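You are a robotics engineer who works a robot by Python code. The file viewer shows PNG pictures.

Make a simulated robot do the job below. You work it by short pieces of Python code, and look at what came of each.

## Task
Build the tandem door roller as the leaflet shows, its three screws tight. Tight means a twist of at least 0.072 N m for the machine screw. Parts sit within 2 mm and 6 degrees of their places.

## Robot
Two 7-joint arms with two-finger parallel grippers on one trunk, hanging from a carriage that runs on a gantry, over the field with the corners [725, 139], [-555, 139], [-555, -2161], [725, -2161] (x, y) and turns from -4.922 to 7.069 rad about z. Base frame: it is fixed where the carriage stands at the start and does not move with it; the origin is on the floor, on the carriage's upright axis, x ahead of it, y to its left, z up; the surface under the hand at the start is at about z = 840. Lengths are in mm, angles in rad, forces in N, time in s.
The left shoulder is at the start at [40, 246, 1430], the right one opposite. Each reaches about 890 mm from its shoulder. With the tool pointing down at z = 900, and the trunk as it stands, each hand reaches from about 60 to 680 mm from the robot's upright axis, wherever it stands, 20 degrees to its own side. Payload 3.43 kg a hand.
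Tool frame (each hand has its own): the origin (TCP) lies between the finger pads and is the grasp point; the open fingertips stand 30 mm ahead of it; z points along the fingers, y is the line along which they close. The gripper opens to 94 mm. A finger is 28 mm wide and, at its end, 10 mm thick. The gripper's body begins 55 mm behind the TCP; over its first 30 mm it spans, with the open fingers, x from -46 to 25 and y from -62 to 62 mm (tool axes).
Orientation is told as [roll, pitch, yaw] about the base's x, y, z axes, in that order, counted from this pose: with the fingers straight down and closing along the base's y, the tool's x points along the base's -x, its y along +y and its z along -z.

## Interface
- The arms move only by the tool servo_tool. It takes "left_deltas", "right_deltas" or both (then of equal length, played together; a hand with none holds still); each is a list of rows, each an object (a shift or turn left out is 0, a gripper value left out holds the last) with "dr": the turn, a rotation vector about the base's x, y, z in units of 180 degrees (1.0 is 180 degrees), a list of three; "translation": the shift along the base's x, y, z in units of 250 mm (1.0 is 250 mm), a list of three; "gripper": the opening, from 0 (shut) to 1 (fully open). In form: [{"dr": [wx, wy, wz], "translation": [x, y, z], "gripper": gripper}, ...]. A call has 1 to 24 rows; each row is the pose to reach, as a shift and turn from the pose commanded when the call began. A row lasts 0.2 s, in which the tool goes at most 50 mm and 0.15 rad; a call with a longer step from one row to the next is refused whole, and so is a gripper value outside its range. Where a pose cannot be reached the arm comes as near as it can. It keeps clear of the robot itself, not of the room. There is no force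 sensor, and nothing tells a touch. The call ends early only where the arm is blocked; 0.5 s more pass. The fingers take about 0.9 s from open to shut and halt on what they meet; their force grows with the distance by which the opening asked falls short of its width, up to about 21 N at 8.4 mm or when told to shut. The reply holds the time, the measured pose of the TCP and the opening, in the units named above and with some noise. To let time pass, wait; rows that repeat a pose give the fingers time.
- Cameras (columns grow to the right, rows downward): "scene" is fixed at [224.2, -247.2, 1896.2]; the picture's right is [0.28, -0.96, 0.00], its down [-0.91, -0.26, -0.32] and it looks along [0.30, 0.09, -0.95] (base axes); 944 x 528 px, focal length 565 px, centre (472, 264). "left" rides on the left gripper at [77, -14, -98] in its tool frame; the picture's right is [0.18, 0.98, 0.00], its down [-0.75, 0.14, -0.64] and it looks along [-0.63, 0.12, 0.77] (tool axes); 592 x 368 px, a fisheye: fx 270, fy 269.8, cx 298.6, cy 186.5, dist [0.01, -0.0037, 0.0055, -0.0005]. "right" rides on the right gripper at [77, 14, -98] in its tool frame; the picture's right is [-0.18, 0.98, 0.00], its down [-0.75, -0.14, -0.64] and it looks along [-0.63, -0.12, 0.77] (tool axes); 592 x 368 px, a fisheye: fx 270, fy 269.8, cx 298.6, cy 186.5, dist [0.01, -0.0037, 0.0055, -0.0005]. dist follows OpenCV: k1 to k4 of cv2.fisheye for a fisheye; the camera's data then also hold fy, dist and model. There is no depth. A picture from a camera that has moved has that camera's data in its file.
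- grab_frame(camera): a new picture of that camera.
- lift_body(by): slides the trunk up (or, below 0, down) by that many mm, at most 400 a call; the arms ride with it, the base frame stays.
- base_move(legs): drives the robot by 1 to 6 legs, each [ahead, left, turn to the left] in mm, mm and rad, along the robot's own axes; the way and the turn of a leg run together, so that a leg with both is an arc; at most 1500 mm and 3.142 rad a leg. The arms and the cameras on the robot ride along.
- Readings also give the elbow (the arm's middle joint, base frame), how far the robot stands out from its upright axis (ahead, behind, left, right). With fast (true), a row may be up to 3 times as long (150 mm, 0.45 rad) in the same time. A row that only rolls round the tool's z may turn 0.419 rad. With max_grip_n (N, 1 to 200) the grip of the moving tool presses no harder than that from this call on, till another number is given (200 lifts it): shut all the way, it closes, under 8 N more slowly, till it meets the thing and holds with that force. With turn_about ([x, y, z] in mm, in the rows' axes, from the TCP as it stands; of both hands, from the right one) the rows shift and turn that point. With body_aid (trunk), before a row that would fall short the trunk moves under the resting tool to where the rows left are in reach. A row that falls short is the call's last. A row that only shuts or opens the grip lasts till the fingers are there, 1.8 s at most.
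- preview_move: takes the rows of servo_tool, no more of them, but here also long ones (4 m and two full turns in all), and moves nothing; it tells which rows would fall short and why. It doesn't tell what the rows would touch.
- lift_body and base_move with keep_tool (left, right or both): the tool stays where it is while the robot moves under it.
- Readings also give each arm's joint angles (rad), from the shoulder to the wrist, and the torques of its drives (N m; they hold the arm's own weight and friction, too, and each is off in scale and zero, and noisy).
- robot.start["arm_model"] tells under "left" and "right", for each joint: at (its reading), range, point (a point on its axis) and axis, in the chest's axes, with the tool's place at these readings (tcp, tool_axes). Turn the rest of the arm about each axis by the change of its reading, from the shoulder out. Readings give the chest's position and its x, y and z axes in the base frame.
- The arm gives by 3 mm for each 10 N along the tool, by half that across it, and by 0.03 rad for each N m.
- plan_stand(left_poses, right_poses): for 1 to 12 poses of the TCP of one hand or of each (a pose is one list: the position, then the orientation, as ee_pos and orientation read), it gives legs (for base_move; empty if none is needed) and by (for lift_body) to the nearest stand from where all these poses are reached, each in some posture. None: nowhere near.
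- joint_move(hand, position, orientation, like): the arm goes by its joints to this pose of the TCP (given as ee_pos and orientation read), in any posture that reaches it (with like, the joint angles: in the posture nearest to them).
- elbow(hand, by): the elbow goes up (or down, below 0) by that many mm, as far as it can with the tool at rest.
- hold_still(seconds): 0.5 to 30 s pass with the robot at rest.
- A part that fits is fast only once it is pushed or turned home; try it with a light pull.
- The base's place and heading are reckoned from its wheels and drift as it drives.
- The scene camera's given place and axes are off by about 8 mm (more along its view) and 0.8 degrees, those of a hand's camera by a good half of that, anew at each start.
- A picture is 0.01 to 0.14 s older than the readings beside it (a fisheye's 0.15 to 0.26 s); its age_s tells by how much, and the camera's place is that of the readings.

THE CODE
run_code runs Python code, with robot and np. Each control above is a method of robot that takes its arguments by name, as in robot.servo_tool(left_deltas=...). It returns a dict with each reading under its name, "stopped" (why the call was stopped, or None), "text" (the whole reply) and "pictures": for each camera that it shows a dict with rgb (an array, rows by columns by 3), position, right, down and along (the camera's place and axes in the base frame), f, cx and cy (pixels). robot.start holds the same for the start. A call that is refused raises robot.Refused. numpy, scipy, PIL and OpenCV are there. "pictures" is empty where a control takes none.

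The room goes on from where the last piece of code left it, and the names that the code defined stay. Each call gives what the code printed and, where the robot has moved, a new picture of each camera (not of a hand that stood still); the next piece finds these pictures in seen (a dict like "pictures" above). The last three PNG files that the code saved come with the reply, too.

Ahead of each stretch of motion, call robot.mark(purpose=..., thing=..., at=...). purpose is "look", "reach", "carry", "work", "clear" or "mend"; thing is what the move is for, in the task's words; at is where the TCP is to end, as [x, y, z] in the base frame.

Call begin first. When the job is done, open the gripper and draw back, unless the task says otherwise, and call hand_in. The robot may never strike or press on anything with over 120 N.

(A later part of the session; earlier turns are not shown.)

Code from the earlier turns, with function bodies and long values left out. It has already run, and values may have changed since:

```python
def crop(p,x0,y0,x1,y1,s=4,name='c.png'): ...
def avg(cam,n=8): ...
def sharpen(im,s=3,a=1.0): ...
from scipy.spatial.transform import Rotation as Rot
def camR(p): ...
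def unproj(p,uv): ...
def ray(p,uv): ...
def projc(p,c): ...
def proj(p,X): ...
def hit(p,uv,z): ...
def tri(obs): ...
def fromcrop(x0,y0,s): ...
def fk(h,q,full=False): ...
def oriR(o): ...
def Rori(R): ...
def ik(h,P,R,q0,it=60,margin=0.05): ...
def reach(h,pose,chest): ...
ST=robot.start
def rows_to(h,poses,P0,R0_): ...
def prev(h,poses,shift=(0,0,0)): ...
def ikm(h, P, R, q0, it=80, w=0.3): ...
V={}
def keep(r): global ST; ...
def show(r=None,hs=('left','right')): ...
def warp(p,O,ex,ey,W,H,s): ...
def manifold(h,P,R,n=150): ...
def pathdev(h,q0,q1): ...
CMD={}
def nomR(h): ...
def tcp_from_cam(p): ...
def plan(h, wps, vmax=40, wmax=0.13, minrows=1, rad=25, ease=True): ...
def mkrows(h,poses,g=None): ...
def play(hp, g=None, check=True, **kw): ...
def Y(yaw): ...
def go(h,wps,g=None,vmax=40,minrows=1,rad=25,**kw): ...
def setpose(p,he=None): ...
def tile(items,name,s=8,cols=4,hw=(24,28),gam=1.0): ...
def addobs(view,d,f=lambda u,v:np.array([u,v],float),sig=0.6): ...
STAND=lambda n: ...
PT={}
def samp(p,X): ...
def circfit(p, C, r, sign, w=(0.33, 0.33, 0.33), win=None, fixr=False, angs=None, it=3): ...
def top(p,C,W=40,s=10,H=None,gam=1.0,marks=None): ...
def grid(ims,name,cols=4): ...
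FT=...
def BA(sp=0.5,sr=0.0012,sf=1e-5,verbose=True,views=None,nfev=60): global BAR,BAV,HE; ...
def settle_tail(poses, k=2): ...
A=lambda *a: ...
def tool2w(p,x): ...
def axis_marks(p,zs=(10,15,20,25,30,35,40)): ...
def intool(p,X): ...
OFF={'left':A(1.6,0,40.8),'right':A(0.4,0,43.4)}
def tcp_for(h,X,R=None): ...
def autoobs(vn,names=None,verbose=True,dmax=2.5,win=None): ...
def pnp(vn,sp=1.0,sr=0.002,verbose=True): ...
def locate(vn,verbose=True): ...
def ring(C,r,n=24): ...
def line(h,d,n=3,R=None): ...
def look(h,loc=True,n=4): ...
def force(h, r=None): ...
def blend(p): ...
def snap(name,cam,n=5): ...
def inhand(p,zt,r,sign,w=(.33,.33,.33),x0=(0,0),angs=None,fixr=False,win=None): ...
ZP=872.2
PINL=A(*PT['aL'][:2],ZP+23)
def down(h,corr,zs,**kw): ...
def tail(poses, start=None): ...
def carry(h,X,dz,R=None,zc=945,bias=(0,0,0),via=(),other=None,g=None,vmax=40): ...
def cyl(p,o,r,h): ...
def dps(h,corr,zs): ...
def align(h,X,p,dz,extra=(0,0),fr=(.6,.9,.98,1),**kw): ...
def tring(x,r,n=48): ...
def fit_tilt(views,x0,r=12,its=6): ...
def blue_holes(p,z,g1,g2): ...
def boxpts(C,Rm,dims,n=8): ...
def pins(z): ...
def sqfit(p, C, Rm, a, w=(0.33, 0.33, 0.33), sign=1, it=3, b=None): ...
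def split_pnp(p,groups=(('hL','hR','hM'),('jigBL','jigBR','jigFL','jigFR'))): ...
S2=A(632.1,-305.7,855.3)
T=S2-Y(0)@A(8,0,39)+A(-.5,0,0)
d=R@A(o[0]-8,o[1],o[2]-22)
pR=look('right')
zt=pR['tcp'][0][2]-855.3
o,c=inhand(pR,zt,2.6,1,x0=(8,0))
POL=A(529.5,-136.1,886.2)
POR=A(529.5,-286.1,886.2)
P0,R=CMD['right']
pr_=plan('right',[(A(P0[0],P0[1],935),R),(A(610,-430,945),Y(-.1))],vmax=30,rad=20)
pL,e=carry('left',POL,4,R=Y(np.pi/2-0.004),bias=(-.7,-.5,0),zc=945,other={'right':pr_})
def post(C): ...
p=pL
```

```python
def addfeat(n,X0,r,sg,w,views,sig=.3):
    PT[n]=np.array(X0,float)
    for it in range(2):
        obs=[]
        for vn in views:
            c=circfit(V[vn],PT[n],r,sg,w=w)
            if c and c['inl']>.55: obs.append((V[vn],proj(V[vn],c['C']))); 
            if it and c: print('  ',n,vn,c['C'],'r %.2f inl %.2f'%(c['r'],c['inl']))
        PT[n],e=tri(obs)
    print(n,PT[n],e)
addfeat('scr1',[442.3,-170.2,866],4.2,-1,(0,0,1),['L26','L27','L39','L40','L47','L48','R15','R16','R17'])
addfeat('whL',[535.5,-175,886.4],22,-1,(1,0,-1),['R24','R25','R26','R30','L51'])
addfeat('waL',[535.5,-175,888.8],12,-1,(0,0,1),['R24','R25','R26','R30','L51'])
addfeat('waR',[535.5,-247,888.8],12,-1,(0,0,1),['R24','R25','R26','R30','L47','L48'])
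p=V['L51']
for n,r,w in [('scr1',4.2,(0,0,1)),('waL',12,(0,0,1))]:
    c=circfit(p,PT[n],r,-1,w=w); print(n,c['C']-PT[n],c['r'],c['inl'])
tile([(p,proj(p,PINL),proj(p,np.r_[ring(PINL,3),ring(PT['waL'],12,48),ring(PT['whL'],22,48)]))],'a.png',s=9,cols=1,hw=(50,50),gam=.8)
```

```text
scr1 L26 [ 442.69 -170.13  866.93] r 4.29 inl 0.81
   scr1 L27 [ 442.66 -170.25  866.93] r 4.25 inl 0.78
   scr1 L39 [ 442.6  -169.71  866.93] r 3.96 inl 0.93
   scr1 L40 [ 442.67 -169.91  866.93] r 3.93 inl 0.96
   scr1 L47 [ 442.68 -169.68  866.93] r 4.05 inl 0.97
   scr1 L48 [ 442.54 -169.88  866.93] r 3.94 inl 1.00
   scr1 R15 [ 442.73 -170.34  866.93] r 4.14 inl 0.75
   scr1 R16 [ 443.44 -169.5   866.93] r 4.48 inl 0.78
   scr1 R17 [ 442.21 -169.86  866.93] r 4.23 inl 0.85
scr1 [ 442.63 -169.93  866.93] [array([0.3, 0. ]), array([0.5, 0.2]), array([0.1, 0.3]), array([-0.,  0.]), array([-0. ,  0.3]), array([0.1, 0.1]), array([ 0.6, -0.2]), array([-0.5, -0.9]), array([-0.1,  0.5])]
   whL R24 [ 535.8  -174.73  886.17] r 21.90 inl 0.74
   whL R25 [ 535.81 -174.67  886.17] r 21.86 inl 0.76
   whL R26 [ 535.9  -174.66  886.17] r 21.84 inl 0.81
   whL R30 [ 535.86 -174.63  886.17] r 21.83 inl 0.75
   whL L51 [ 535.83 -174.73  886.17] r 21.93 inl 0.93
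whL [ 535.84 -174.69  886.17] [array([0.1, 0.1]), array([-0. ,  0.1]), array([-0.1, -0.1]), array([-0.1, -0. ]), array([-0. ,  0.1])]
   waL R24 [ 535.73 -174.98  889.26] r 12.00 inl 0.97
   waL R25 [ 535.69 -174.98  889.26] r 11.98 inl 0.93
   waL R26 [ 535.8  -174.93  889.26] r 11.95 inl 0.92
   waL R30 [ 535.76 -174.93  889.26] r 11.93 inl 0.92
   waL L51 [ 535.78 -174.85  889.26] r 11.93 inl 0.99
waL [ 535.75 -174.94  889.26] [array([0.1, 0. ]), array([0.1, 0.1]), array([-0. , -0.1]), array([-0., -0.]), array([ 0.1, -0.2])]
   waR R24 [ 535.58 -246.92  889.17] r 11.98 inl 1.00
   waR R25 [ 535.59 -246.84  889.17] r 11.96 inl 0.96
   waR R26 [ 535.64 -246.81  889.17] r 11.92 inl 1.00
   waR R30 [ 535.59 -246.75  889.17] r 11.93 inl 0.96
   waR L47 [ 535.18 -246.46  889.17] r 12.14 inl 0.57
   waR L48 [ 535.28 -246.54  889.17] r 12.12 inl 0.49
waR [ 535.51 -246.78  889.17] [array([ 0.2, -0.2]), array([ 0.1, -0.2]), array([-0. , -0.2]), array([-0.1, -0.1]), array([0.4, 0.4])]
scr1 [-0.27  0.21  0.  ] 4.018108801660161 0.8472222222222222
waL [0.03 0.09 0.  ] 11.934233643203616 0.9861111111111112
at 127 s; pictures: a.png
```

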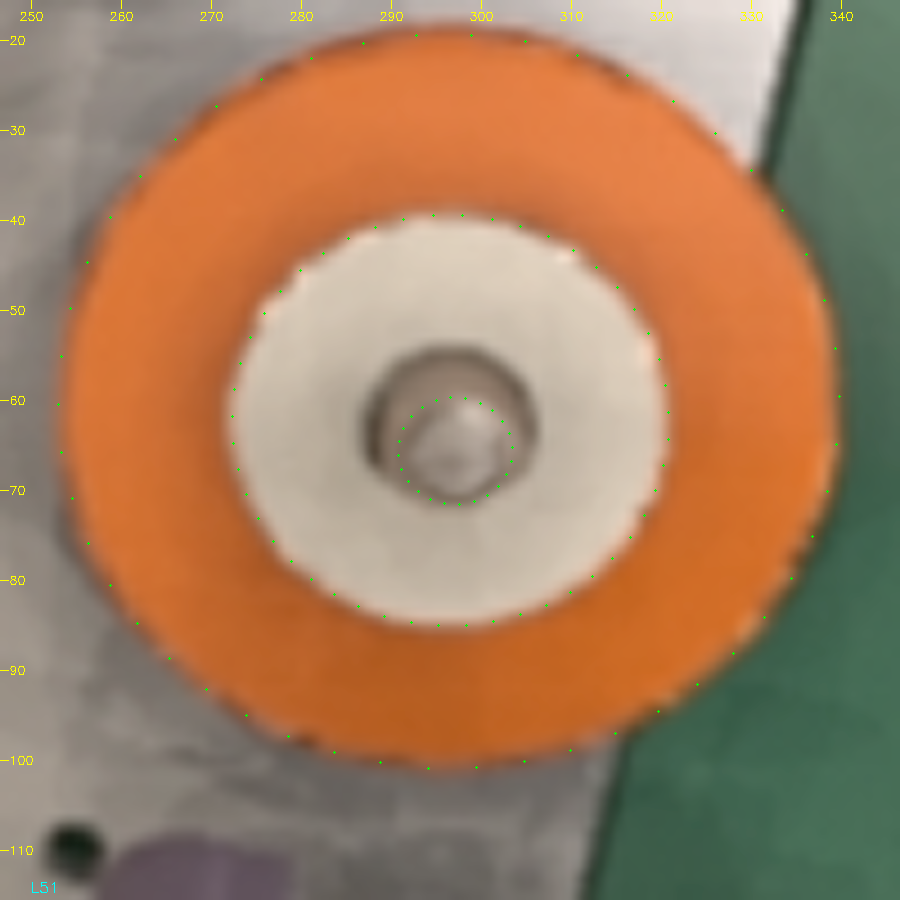

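```python
FT.update(waL=(11.95,-1,(0,0,1)),waR=(11.95,-1,(0,0,1)),scr1=(4.05,-1,(0,0,1)))
pL,e=align('left',POL,V['L51'],1.8,extra=(0.15,-.1))
```

```text
L52 n 5 ['hL', 'b2a', 'b2b', 'waL', 'scr1'] rms 0.06 tcp [ 525.02 -136.3   924.56] ori(mrad) [  -0.87    2.51 1566.82] d [ 0.82 -1.18  0.71]
err [-1.21  0.64  0.99] cmd-vis [-0.58 -0.46 -0.82]
at 128 s; pictures: scene, left
```

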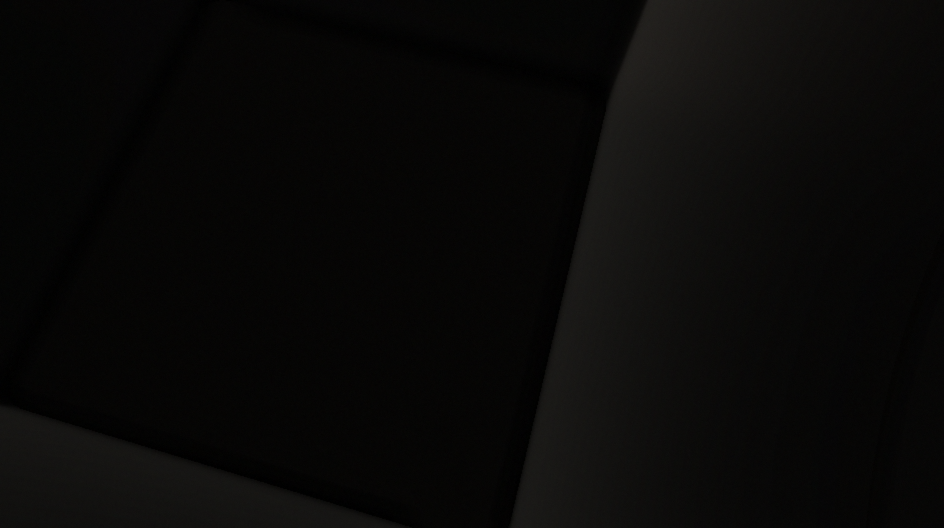

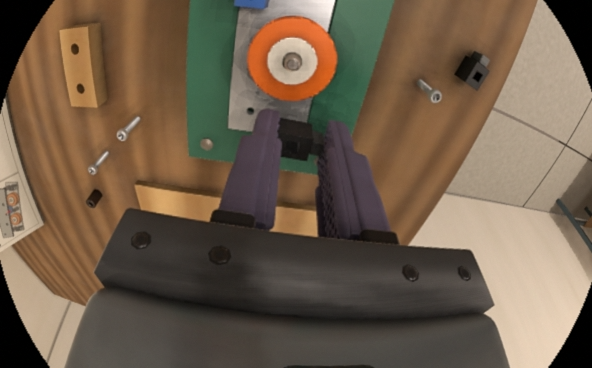

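```python
down('left',(1.05,-0.55),[-.2,0.3,1.5,3.5,7,12,15.3,16.3,16.3]); show(hs=['left'])
pL=look('left'); print('err',tool2w(pL,OFF['left'])-A(POL[0],POL[1],ZP),CMD['left'][0]-pL['tcp'][0])
p=pL; tile([(p,(298,130),proj(p,np.r_[boxpts(tool2w(p,OFF['left']-A(0,0,8)),p['tcp'][1],(14,18,16))]))],'a.png',s=12,cols=1,hw=(36,36),gam=.6)
```

```text
t 130.0 stopped None chest [266.4, -200.5, 1520.1]
  left [526.0, -136.8, 909.8] [0.002, 0.002, 1.567] w 24.0 q [-0.251, 0.12, -0.691, 1.686, 0.412, -1.401, 1.854] tau [1.87, -3.29, -1.07, 7.45, 0.13, 0.13, 0.09]
L53 n 5 ['hL', 'b2a', 'b2b', 'waL', 'scr1'] rms 0.19 tcp [ 526.42 -136.62  909.5 ] ori(mrad) [  -1.03    3.52 1566.88] d [-0.36 -0.3  -0.05]
err [ 0.19  0.27 -0.07] [-0.92 -0.68 -2.06]
at 130 s; pictures: scene, left, a.png
```

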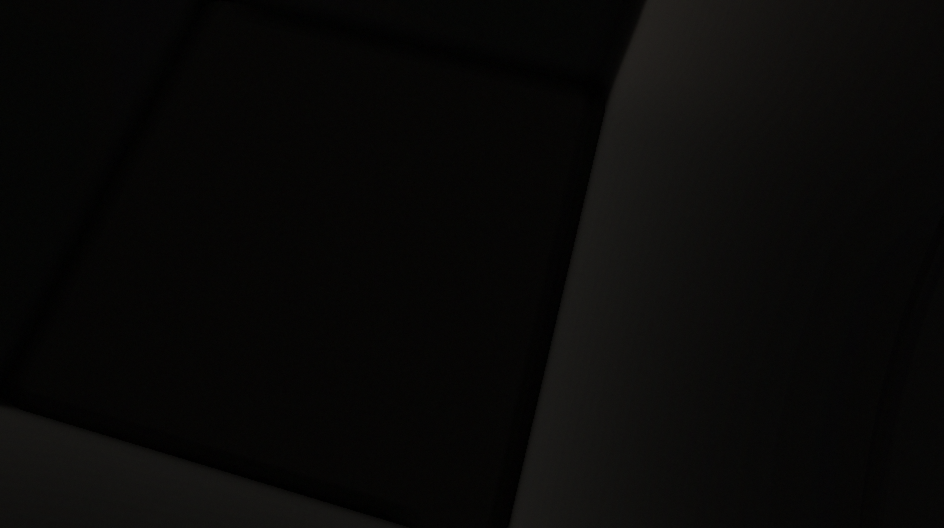

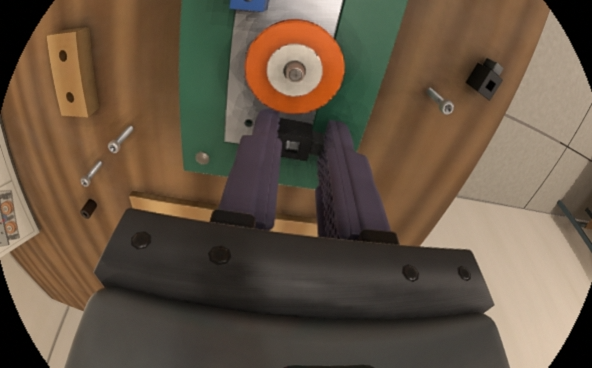

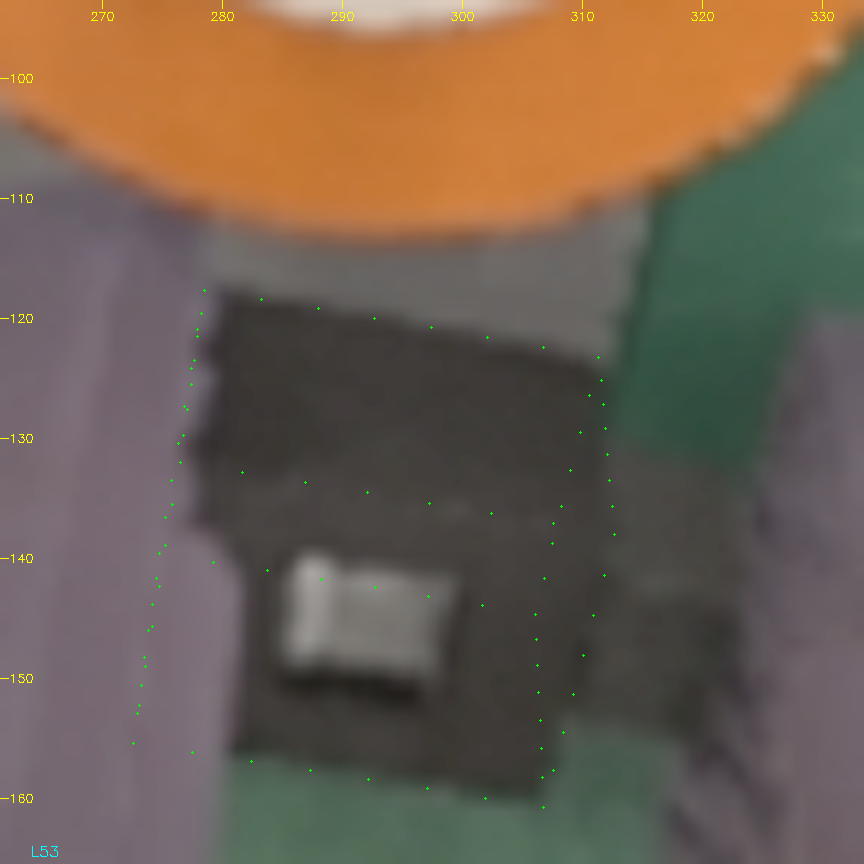

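```python
robot.mark(purpose='work',thing='brush holder',at=[526.3,-136.8,909])
play({'left':dps('left',(0,0),[2,3,3,0,-1.2])},{'left':[0,0,0,0,31]})
az=np.radians(-100.2); RB2=Y(az+np.pi/2); H2=A(409.8,-192.2,855); TB2=H2-RB2@A(-3,3.3,42)+A(-.7,-.6,0)
P0,R=CMD['left']
robot.mark(purpose='reach',thing='brush holder',at=[float(x) for x in TB2])
pl=tail(plan('left',[(A(P0[0],P0[1],940),R),(TB2+A(0,0,38),RB2),(TB2,RB2)],rad=15,wmax=.145))
play({'left':pl},{'left':[31,31,31,35]}); show(hs=['left'])
pL=look('left')
C,yw,gr=sqfit(pL,H2,pL['tcp'][1],3.2); print('hole',C,'in tool',intool(pL,C),yw,gr)
hb=intool(pL,C)
tile([(pL,(298,125),proj(pL,boxpts(tool2w(pL,hb+A(0,0,8)),Rot.from_euler('z',yw).as_matrix()@pL['tcp'][1],(14,18,16))))],'a.png',s=10,cols=1,hw=(46,36),gam=.55)
```

```text
t 135.5 stopped None chest [266.5, -200.7, 1519.6]
  left [407.3, -195.2, 898.1] [0.002, 0.003, -0.177] w 35.1 q [-0.093, 0.332, -1.155, 1.71, -0.244, -1.367, 1.239] tau [0.68, -2.79, -0.02, 8.13, 0.29, -0.29, 0.11]
L54 n 0 [] rms nan tcp [ 407.17 -194.88  897.73] ori(mrad) [   2.    3. -177.] d [0. 0. 0.]
hole [ 409.78 -191.73  855.  ] in tool [-2.14  3.47 42.73] 0.038946432274123345 0.09546605835772475
at 136 s; pictures: scene, left, a.png
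```

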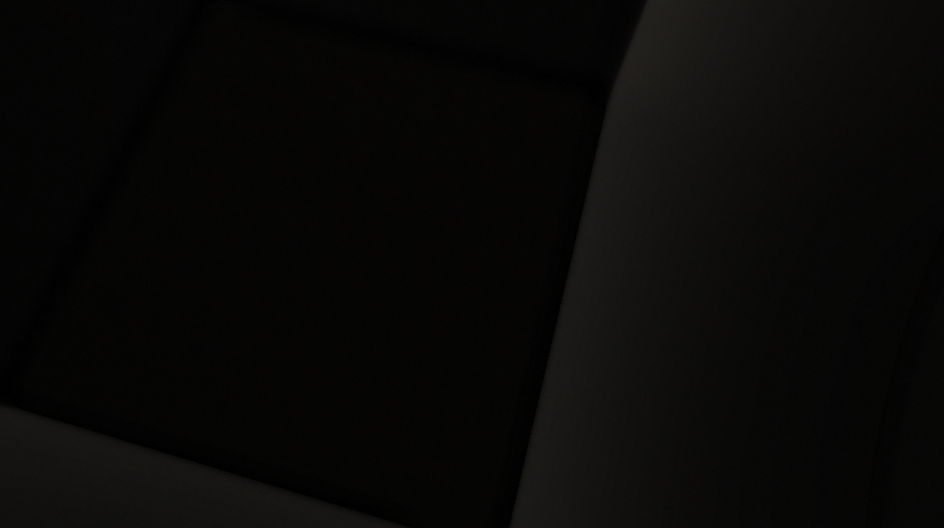

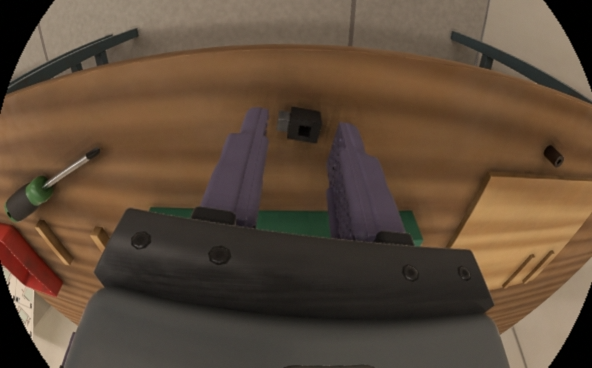

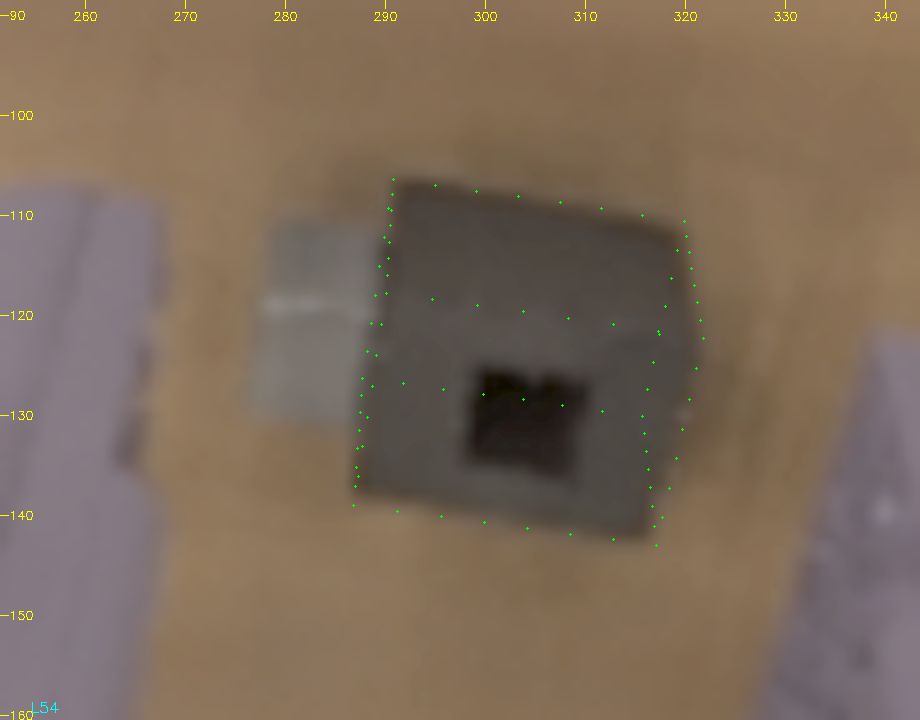

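```python
P0,R=CMD['left']; d=R@A(hb[0]-0.3,hb[1]-3.3,hb[2]-21.6)
play({'left':[(P0+d*f,R) for f in [.35,.75,.95,1,1]]},{'left':[35,35,33,33,0]}); show(hs=['left'])
pL=look('left'); zt=pL['tcp'][0][2]-854.9
C,yw,gr=sqfit(pL,tool2w(pL,[0.3,3.3,zt]),pL['tcp'][1],3.2); hb=intool(pL,C); print('hole in tool',hb,yw,gr)
pG=pL; assert 23<ST['left_gripper_width']<25 and hb[0]>-1.2
OFF['left']=A(hb[0],hb[1],hb[2]+16)
robot.mark(purpose='carry',thing='brush holder',at=[526,-286,910])
pL,e=carry('left',POR,3,R=Y(-np.pi/2-0.003),bias=(-.9,-.4,0),zc=943)
tile([(p,(298,130),proj(p,np.r_[boxpts(tool2w(p,OFF['left']-A(0,0,8)),p['tcp'][1],(14,18,16)),post(POR)])) for p in [pG,pL]],'a.png',s=10,cols=2,hw=(36,36),gam=.6)
```

```text
t 137.1 stopped None chest [266.5, -200.7, 1519.6]
  left [407.4, -194.3, 875.6] [-0.005, 0.001, -0.176] w 24.0 q [-0.07, 0.323, -1.176, 1.632, -0.223, -1.297, 1.234] tau [0.83, -3.18, -0.08, 7.68, 0.31, -0.31, 0.11]
L55 n 0 [] rms nan tcp [ 408.61 -193.91  875.25] ori(mrad) [  -5.    1. -176.] d [0. 0. 0.]
hole in tool [-0.91  3.37 20.35] 0.008747679139565919 -0.07156938474961913
t 140.8 stopped None chest [266.5, -200.7, 1519.6]
  left [524.9, -284.5, 926.3] [0.0, 0.003, -1.575] w 24.0 q [0.164, -0.021, -0.965, 1.354, -0.874, -1.41, 0.25] tau [6.69, -7.96, 0.73, 7.85, 0.28, -0.32, 0.15]
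L56 n 4 ['b3a', 'b3b', 'b3c', 'waR'] rms 0.05 tcp [ 525.26 -284.6   926.91] ori(mrad) [    0.65     3.01 -1574.87] d [0.05 0.01 0.6 ]
err [-0.85  0.68  4.36] cmd-vis [-0.02 -0.98 -1.36]
at 141 s; pictures: scene, left, a.png
```

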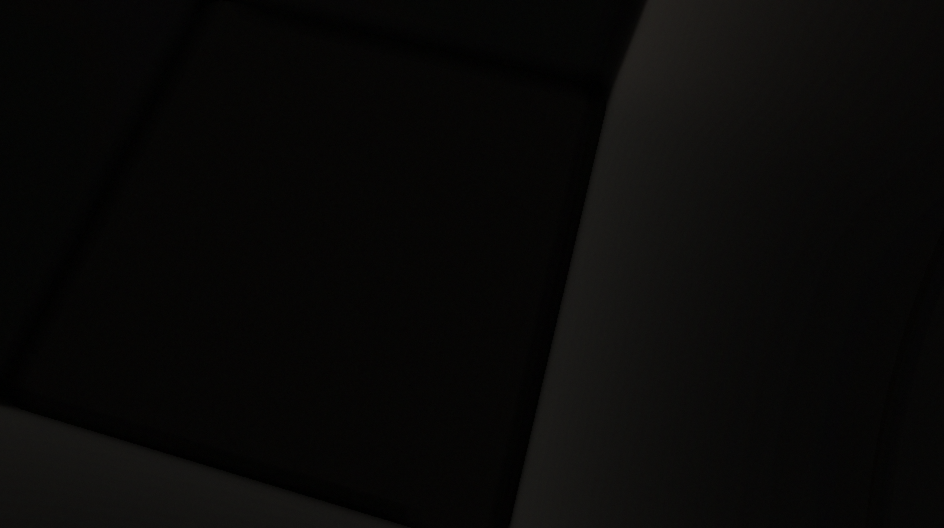

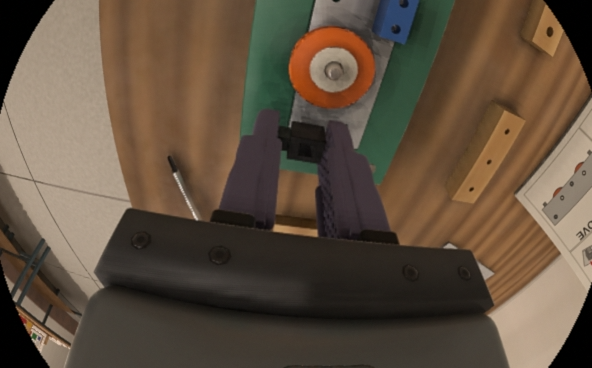

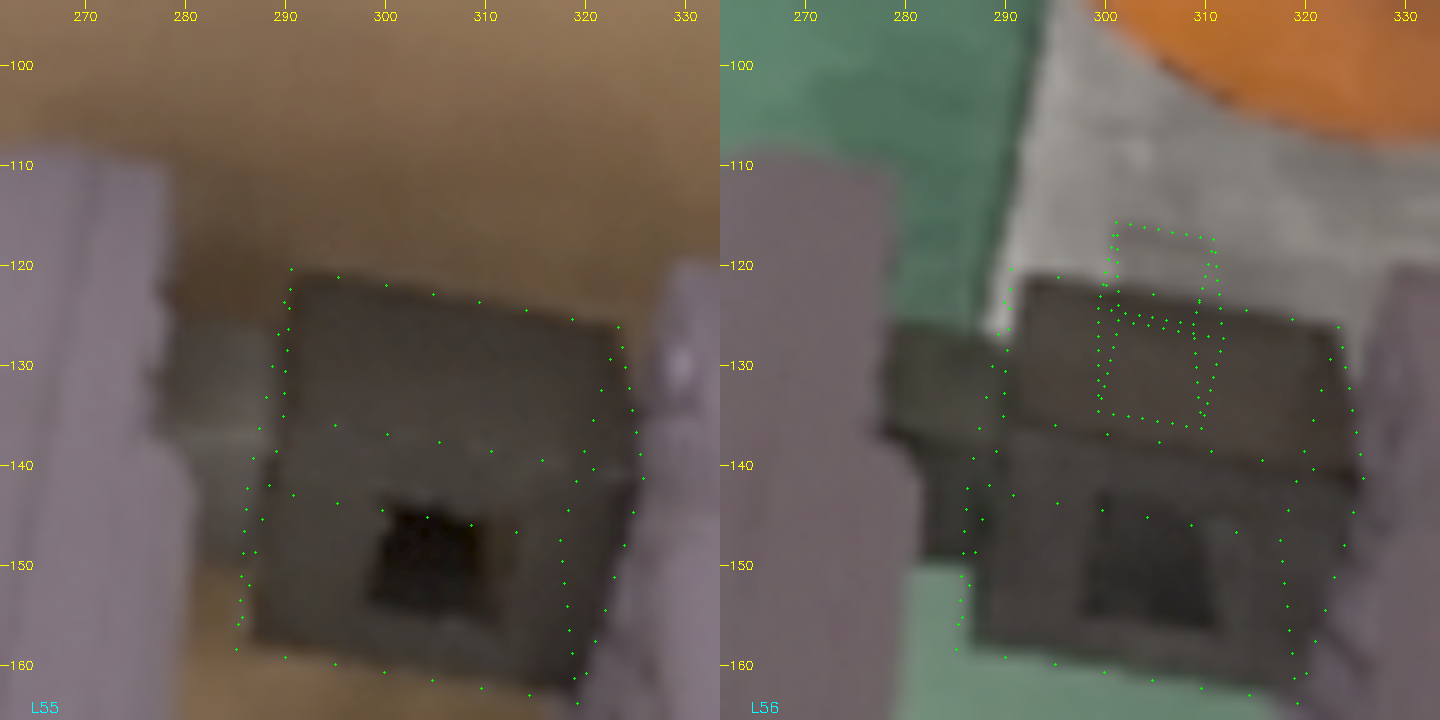

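```python
OFF['left']=A(-1.0,3.6,36.8)
down('left',(0.35,-0.35),[1.3,2.0,2.2,2.2]); pL=look('left'); print('err',tool2w(pL,OFF['left'])-POR,CMD['left'][0]-pL['tcp'][0])
```

```text
L57 n 4 ['b3a', 'b3b', 'b3c', 'waR'] rms 0.10 tcp [ 525.45 -285.64  924.47] ori(mrad) [   -1.11     1.74 -1573.2 ] d [ 0.53 -0.5   0.52]
err [-0.49 -0.49  1.46] [ 0.13 -0.28 -1.12]
at 142 s; pictures: scene
```

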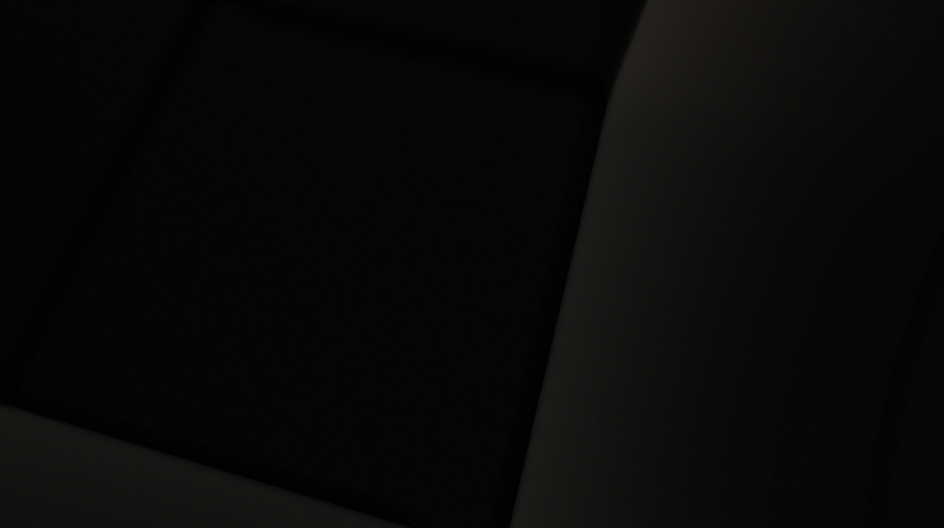

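```python
robot.mark(purpose='work',thing='brush holder',at=[526,-285,909])
down('left',(0.3,0.3),[0.6,1.8,3.5,7,12,15.5,17.5,18.5,18.5]); show(hs=['left'])
pL=look('left'); print('err',tool2w(pL,OFF['left'])-A(POR[0],POR[1],ZP),CMD['left'][0]-pL['tcp'][0])
p=pL; tile([(p,(298,130),proj(p,np.r_[boxpts(tool2w(p,OFF['left']-A(0,0,8)),p['tcp'][1],(14,18,16))]))],'a.png',s=10,cols=1,hw=(36,36),gam=.6)
addfeat('sp1',[417.8,33.3,855.5],2.6,1,(.33,.33,.33),['L28','L29','L49','L50','L37','L41'])
addfeat('sp3',[725.2,-5,855.5],2.6,1,(.33,.33,.33),['L2','L24','L25','L32','L33','L37'])
```

```text
t 143.7 stopped None chest [266.5, -200.4, 1519.7]
  left [525.8, -284.8, 908.2] [-0.003, 0.004, -1.575] w 24.0 q [0.204, -0.014, -1.028, 1.29, -0.815, -1.34, 0.243] tau [5.94, -5.91, 1.65, 4.39, 0.69, 0.03, 0.12]
L58 n 4 ['b3a', 'b3b', 'b3c', 'waR'] rms 0.06 tcp [ 526.06 -285.31  908.92] ori(mrad) [   -2.41     4.14 -1574.46] d [-0.19 -0.2   0.53]
err [ 0.07 -0.07 -0.09] [-0.18 -0.32 -4.07]
   sp1 L28 [419.56  34.51 855.91] r 3.32 inl 0.60
   sp1 L29 [418.15  33.62 855.91] r 2.57 inl 0.86
   sp1 L49 [418.49  33.98 855.91] r 2.47 inl 1.00
   sp1 L50 [418.72  33.15 855.91] r 2.43 inl 0.94
   sp1 L37 [419.06  33.45 855.91] r 2.99 inl 1.00
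   sp1 L41 [418.65  33.01 855.91] r 2.98 inl 0.90
sp1 [418.82  33.63 855.91] [array([-1.4, -1.3]), array([-0.,  1.]), array([-0.3,  0.4]), array([0.6, 0.2]), array([-0.3, -0.2]), array([ 0. , -0.7])]
   sp3 L2 [726.13  -5.49 855.3 ] r 2.53 inl 1.00
   sp3 L24 [725.41  -4.67 855.3 ] r 2.34 inl 0.90
   sp3 L25 [726.18  -6.4  855.3 ] r 2.29 inl 0.90
   sp3 L32 [725.62  -7.11 855.3 ] r 2.43 inl 0.97
   sp3 L33 [727.37  -6.66 855.3 ] r 2.36 inl 0.96
   sp3 L37 [726.    -6.11 855.3 ] r 2.38 inl 0.90
sp3 [726.09  -6.18 855.3 ] [array([-0.5, -0.2]), array([-1.1,  0.5]), array([ 0.2, -0.1]), array([ 0.9, -0.9]), array([-0.6, -0.9]), array([0. , 0.1])]
at 144 s; pictures: scene, left, a.png
```

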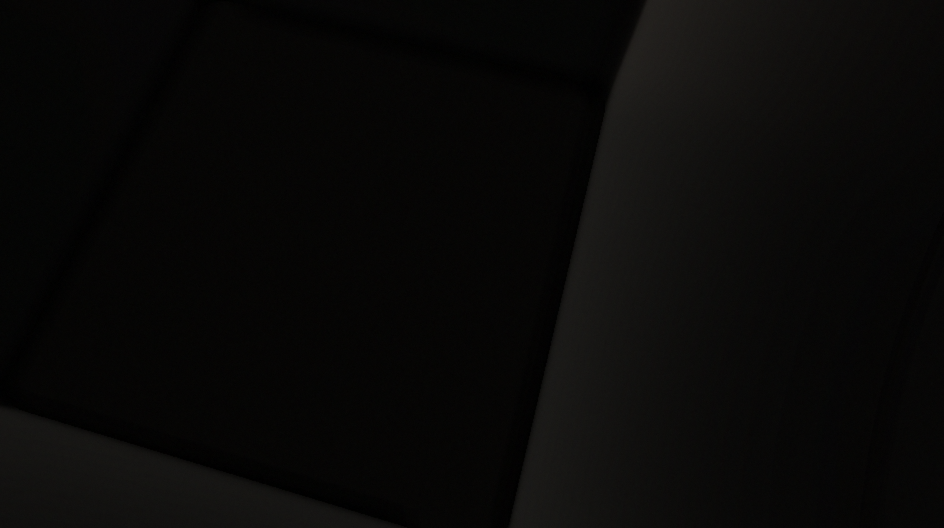

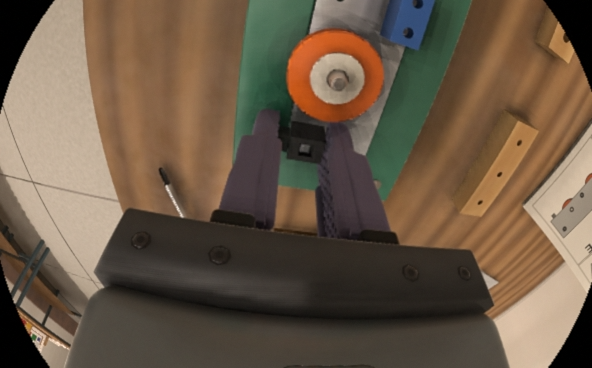

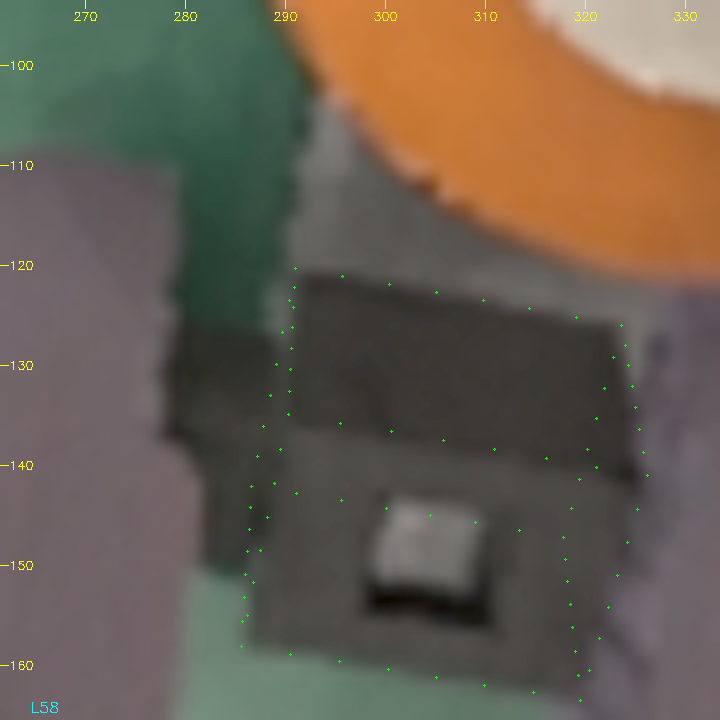

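```python
robot.mark(purpose='clear',thing='brush holder',at=[526,-285,942])
play({'left':dps('left',(0,0),[-3.5,-4])},{'left':[0,31]})
S1_=A(418.7,33.6,855.7); T1=S1_-Y(0)@A(7.5,0,39)+A(-.7,-.7,0); P0,R=CMD['left']
pl=tail(plan('left',[(A(P0[0],P0[1],942),R),(T1+A(0,0,38),Y(0)),(T1,Y(0))],rad=15,wmax=.145))
HR=A(*PT['hR'][:2],ZP); HL=A(*PT['hL'][:2],ZP); HM=A(*PT['hM'][:2],ZP); print(HR,HL,HM)
Rs=Y(-0.2); T=tcp_for('right',HR+A(0,0,5),Rs)+A(-.2,0.2,0)
pr_=[CMD['right']]*7+tail(plan('right',[(A(T[0]+2,T[1]-2,945),Rs),(T,Rs)],vmax=25,rad=12))
robot.mark(purpose='carry',thing='spacer',at=[float(x) for x in T])
play({'left':pl,'right':pr_},{'left':[31,31,31,22]}); show()
FT.pop('sp1',None)
pL=look('left'); pR=look('right'); print('err',tool2w(pR,OFF['right'])-HR,CMD['right'][0]-pR['tcp'][0])
c=circfit(pL,S1_,2.6,1); print(c['C'],c['r'],c['inl'],intool(pL,c['C']))
p=pR; tile([(p,(288,140),proj(p,np.r_[cyl(p,OFF['right'],6.5,16.7),ring(HR,2.1)])),(pL,(300,120),proj(pL,np.r_[ring(c['C'],6.5),ring(c['C']-A(0,0,16.7),6.5)]))],'a.png',s=12,cols=2,hw=(32,32),gam=.55)
```

```text
[ 554.36 -285.28  872.2 ] [ 554.56 -136.96  872.2 ] [ 530.44 -211.09  872.2 ]
t 148.9 stopped None chest [266.7, -201.5, 1520.4]
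  left [425.7, 33.9, 895.5] [0.0, -0.003, -0.002] w 22.0 q [-0.62, 0.457, -0.276, 1.913, -0.464, -1.138, 0.92] tau [-2.98, 4.54, 0.93, 6.99, 0.25, -0.31, 0.09]
  right [561.8, -286.6, 913.8] [0.003, 0.001, -0.2] w 11.6 q [0.593, 0.445, -1.426, 1.567, -1.141, -0.843, 2.632] tau [12.18, -0.53, 5.0, 4.93, 0.02, 0.03, 0.08]
L59 n 1 ['hM'] rms 0.02 tcp [426.58  33.9  895.22] ori(mrad) [ 0.55 -2.77 -2.  ] d [-0.09  0.21 -0.56]
R33 n 7 ['hL', 'hM', 'b2a', 'b2b', 'jigFR', 'waL', 'waR'] rms 0.14 tcp [ 561.89 -287.06  914.31] ori(mrad) [   2.14   -1.95 -198.97] d [-1.01  0.36  0.19]
err [ 0.86 -0.35  4.4 ] [-0.97  0.61  0.59]
[418.68  33.03 855.7 ] 2.693306081279657 1.0 [ 8.   -0.91 39.5 ]
at 149 s; pictures: scene, right, left, a.png
```

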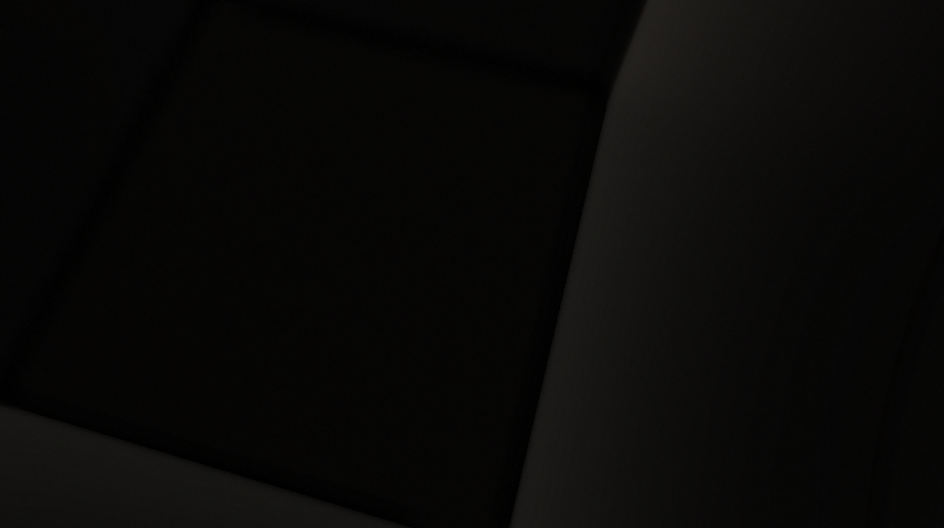

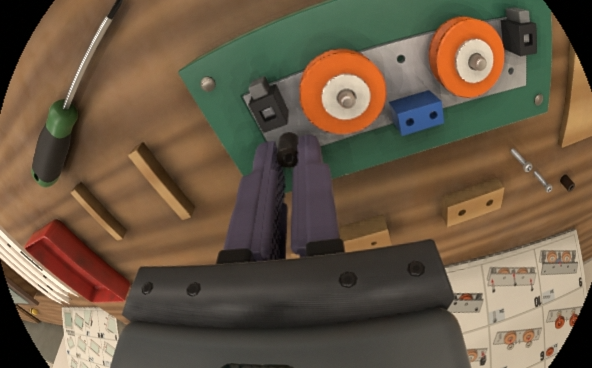

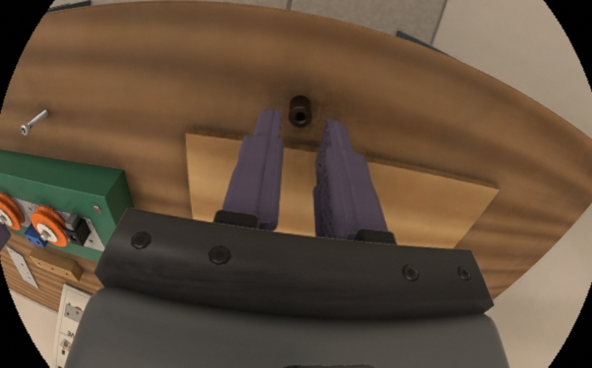

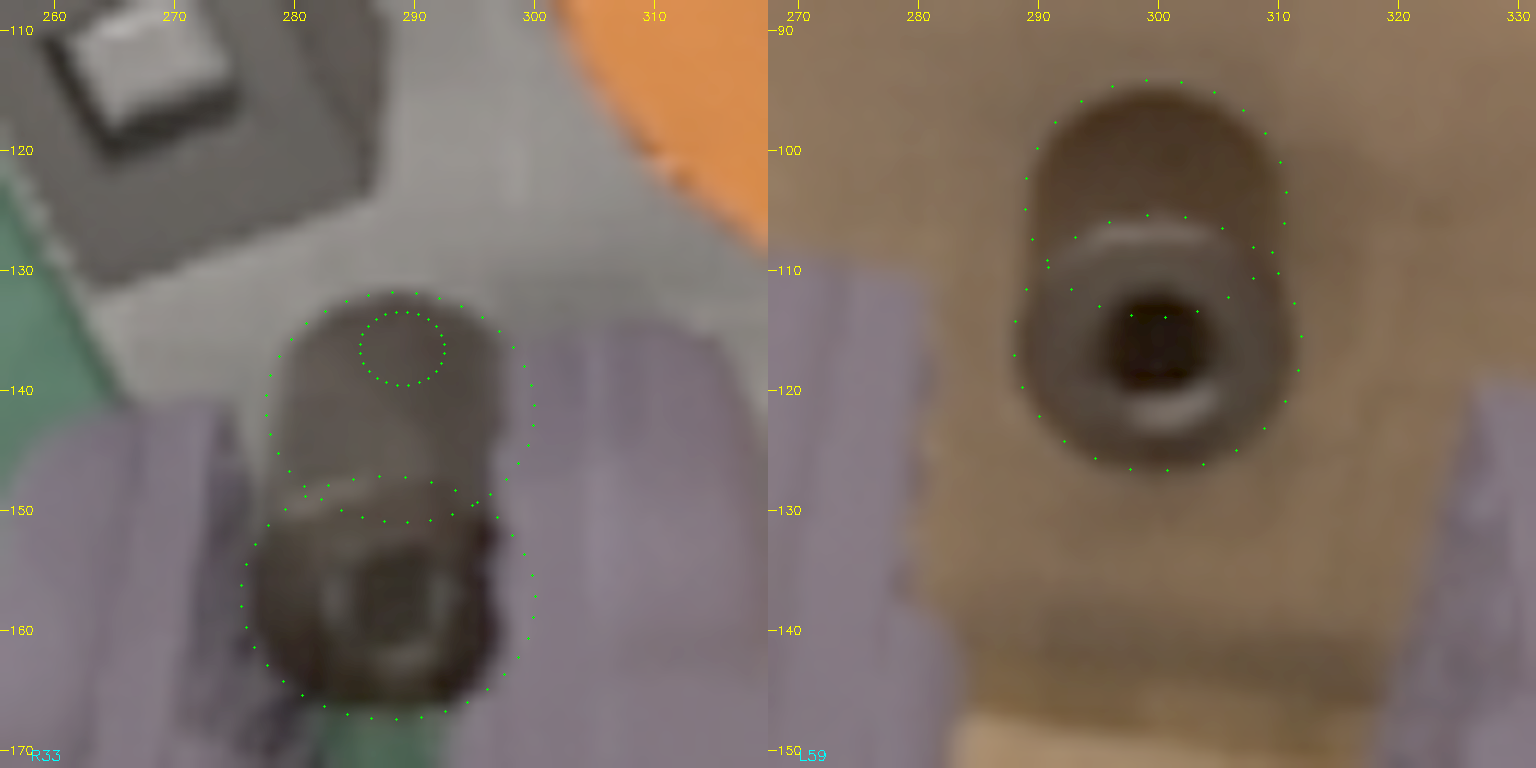

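```python
pr_=dps('right',(-0.65,0.3),[2,3.1,3.4,3.4,3.4])
pl=dps('left',(0.0,-0.9),[7,14,17,17.8,17.8])
play({'left':pl,'right':pr_},{'left':[22,22,20,20,0]}); show()
pL=look('left'); pR=look('right'); print('err',tool2w(pR,OFF['right'])-HR,CMD['right'][0]-pR['tcp'][0])
zt=pL['tcp'][0][2]-855.7; oL,c=inhand(pL,zt,2.6,1,x0=(8,0))
tile([(pL,(300,125),proj(pL,cyl(pL,A(oL[0],0,zt+16.7),6,16.7)))],'a.png',s=12,cols=1,hw=(32,32),gam=.55)
```

```text
t 150.5 stopped None chest [266.7, -201.5, 1520.4]
  left [425.7, 32.0, 875.3] [-0.001, 0.002, -0.002] w 11.9 q [-0.586, 0.469, -0.328, 1.848, -0.403, -1.101, 0.897] tau [-2.64, 4.27, 0.86, 6.68, 0.27, -0.28, 0.1]
  right [562.2, -285.9, 911.7] [0.003, 0.001, -0.2] w 11.6 q [0.59, 0.442, -1.429, 1.559, -1.129, -0.845, 2.621] tau [12.58, -0.84, 5.07, 5.28, 0.0, 0.2, 0.02]
L60 n 1 ['hM'] rms 0.02 tcp [426.02  31.94 876.4 ] ori(mrad) [-0.93  2.04 -2.78] d [-0.64 -0.44 -0.08]
R34 n 7 ['hL', 'hM', 'b2a', 'b2b', 'jigFR', 'waL', 'waR'] rms 0.17 tcp [ 561.   -286.27  911.19] ori(mrad) [   1.44   -1.71 -199.28] d [-1.94  0.47 -0.51]
err [-0.05  0.42  1.28] [-0.72  0.12  0.31]
inhand [ 7.33  0.56 20.7 ] r 2.76 mad 0.49 inl 0.53
at 151 s; pictures: scene, right, left, a.png
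```

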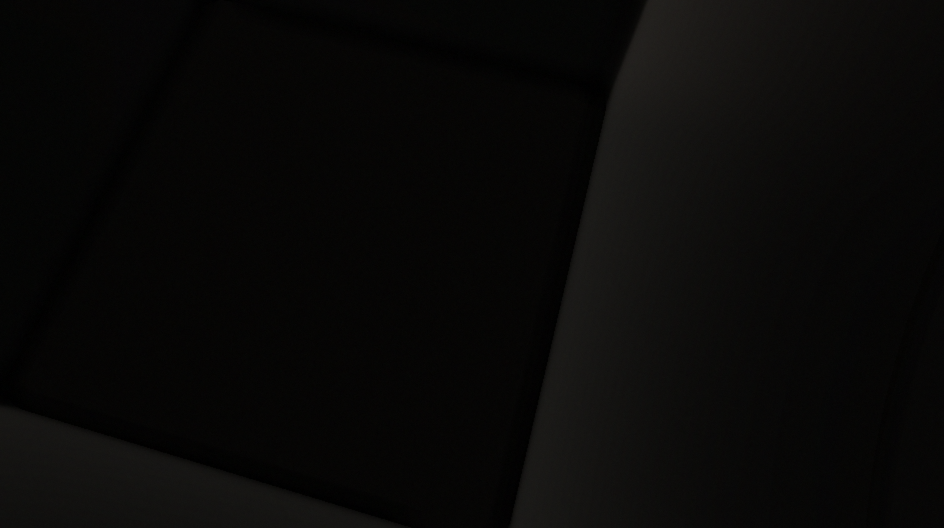

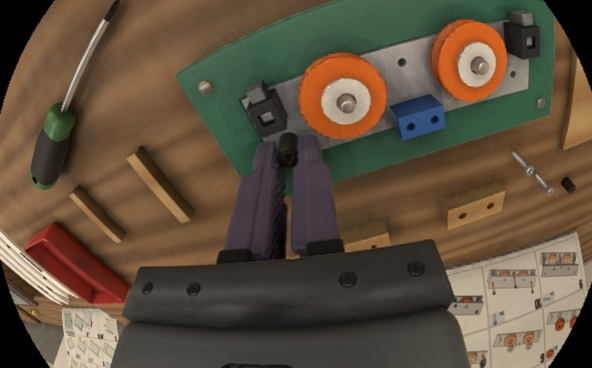

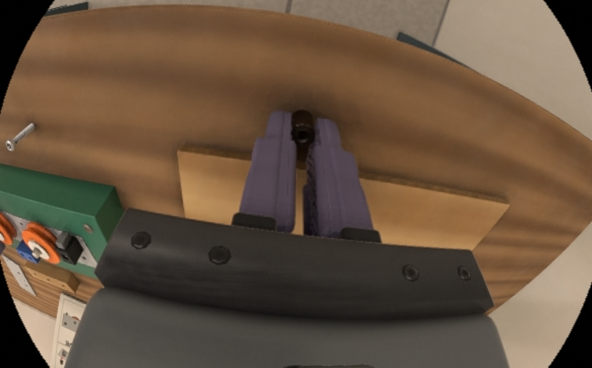

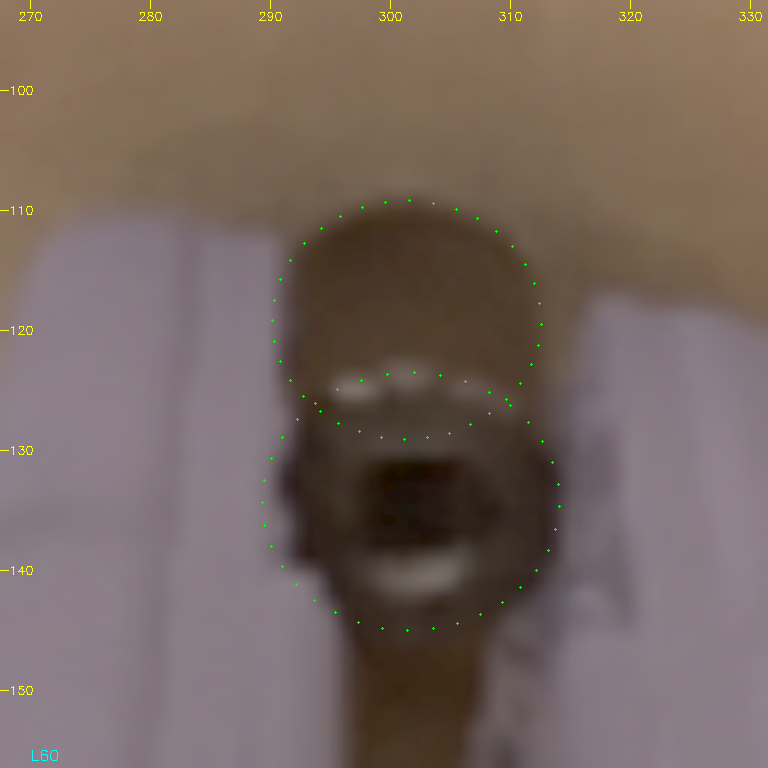

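```python
OFF['left']=A(7.25,0.1,37.4)
down('right',(0.05,-0.3),[1.2,1.9,2.0,2.0]); show(hs=['right'])
pR=look('right'); print('err',tool2w(pR,OFF['right'])-HR,CMD['right'][0]-pR['tcp'][0])
```

```text
t 151.4 stopped None chest [266.7, -201.6, 1520.4]
  right [561.3, -286.0, 911.9] [0.003, 0.002, -0.2] w 11.6 q [0.59, 0.443, -1.429, 1.555, -1.126, -0.841, 2.616] tau [12.23, -0.77, 4.47, 4.66, 0.09, 0.13, 0.08]
R35 n 6 ['hL', 'hM', 'b2a', 'b2b', 'jigFR', 'waL'] rms 0.19 tcp [ 561.42 -287.13  910.37] ori(mrad) [   2.25   -0.63 -199.18] d [-1.27  0.19 -0.91]
err [ 0.34 -0.4   0.46] [-1.1   0.67 -0.87]
at 151 s; pictures: scene
```

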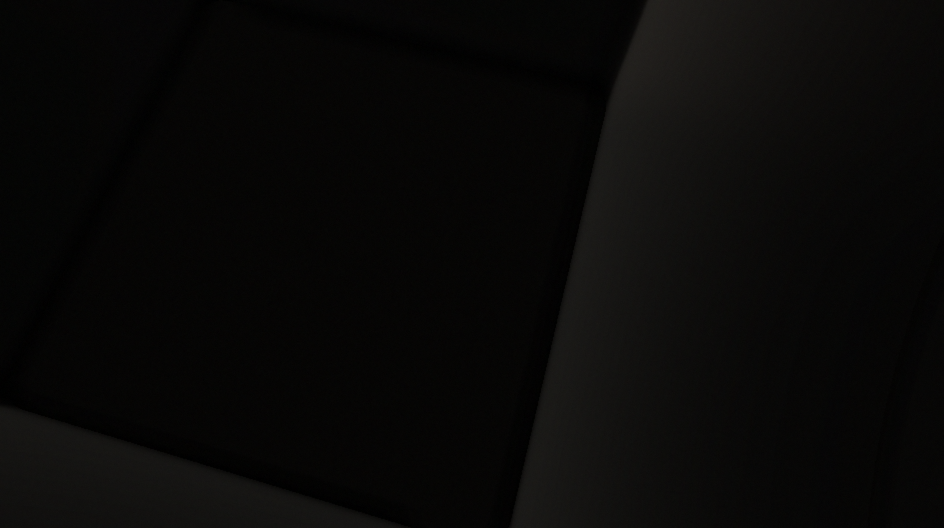

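```python
OFF['right']=A(6.7,0,38.1)
down('right',(-0.55,0.3),[-0.2,-0.2,-0.2]); show(hs=['right'])
pR=look('right'); print('err',tool2w(pR,OFF['right'])-HR,CMD['right'][0]-pR['tcp'][0])
```

```text
t 152.1 stopped None chest [266.9, -201.6, 1520.4]
  right [560.9, -285.7, 911.9] [0.003, 0.001, -0.2] w 11.6 q [0.588, 0.442, -1.429, 1.557, -1.126, -0.845, 2.618] tau [11.26, -1.26, 4.04, 4.66, 0.02, 0.32, 0.07]
R36 n 7 ['hL', 'hM', 'b2a', 'b2b', 'jigBL', 'jigFR', 'waL'] rms 0.17 tcp [ 561.15 -286.9   910.46] ori(mrad) [   1.62   -2.55 -199.61] d [-0.95 -0.13 -0.85]
err [ 0.32 -0.25  0.14] [-1.37  0.75 -0.76]
at 152 s; pictures: scene
```

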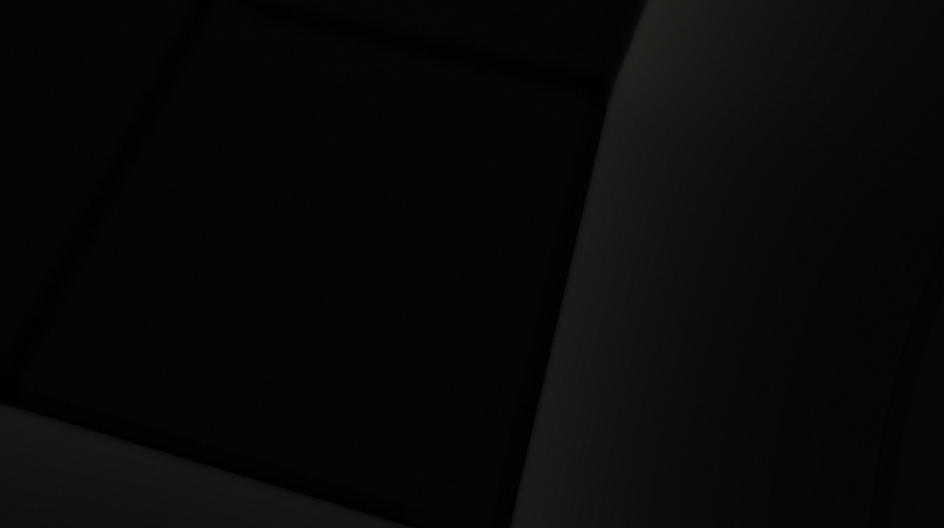

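```python
robot.mark(purpose='clear',thing='spacer',at=[560.5,-286,945])
play({'right':dps('right',(0.5,-0.3),[-0.4])},{'right':17.5})
pR=look('right')
ZS=ZP+17
c=circfit(pR,[*HR[:2],ZS],2.6,1); print('spacer top - hole',c['C']-HR,c['r'],c['inl'])
tile([(pR,(288,145),proj(pR,np.r_[ring(HR,6),ring(HR+A(0,0,17),6),ring(HR+A(0,0,17),2.6)]))],'a.png',s=12,cols=1,hw=(32,32),gam=.55)
a1,a2=PT['cov_a1'],PT['cov_a2']; print({k:PT[k] for k in PT if k[:3]=='cov'})
u=(a2-a1)[:2]; az=np.arctan2(u[1],u[0]); back=A(np.sin(az),-np.cos(az),0); CC=(a1+a2)/2+9*back; print(np.degrees(az),CC)
def pv(h,poses,shift=(0,0,0)):
    ps=[(np.asarray(P,float)-np.asarray(shift,float),R) for P,R in poses]
    return robot.preview_move(**{h+'_deltas':mkrows(h,ps)})['text']
P0=CMD['right'][0]
for yaw in [az,az+np.pi]:
  for dz in [0,-30,-60]:
    mid=[(A(600,-330,945),Y(yaw/3)),(A(700,-400,945),Y(2*yaw/3))]
    print(round(yaw,2),dz,pv('right',[(P0+A(0,0,35),CMD['right'][1])]+mid+[(A(CC[0],CC[1],920),Y(yaw)),(A(CC[0],CC[1],869),Y(yaw))],(0,0,dz))[:230])
```

```text
R37 n 7 ['hL', 'hM', 'b2a', 'b2b', 'jigFR', 'waL', 'waR'] rms 0.16 tcp [ 561.08 -286.85  909.21] ori(mrad) [   1.3    -2.41 -200.07] d [-1.02  1.04 -0.8 ]
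spacer top - hole [-0.27 -0.84 17.  ] 2.8269832309011775 0.7916666666666666
{'cov_a1': array([ 782.04, -454.02,  841.78]), 'cov_a2': array([ 847.94, -483.37,  842.02]), 'cov_h1': array([ 739.71, -455.92,  841.45]), 'cov_h2': array([ 874.83, -516.16,  841.95]), 'cov_m': array([ 817.02, -464.05,  841.74])}
-24.01304043382264 [ 811.33 -476.92  841.9 ]
-0.42 0 every row is in reach
-0.42 -30 every row is in reach
-0.42 -60 every row is in reach
2.72 0 every row is in reach
2.72 -30 every row is in reach
2.72 -60 every row is in reach
at 153 s; pictures: scene, right, a.png
```

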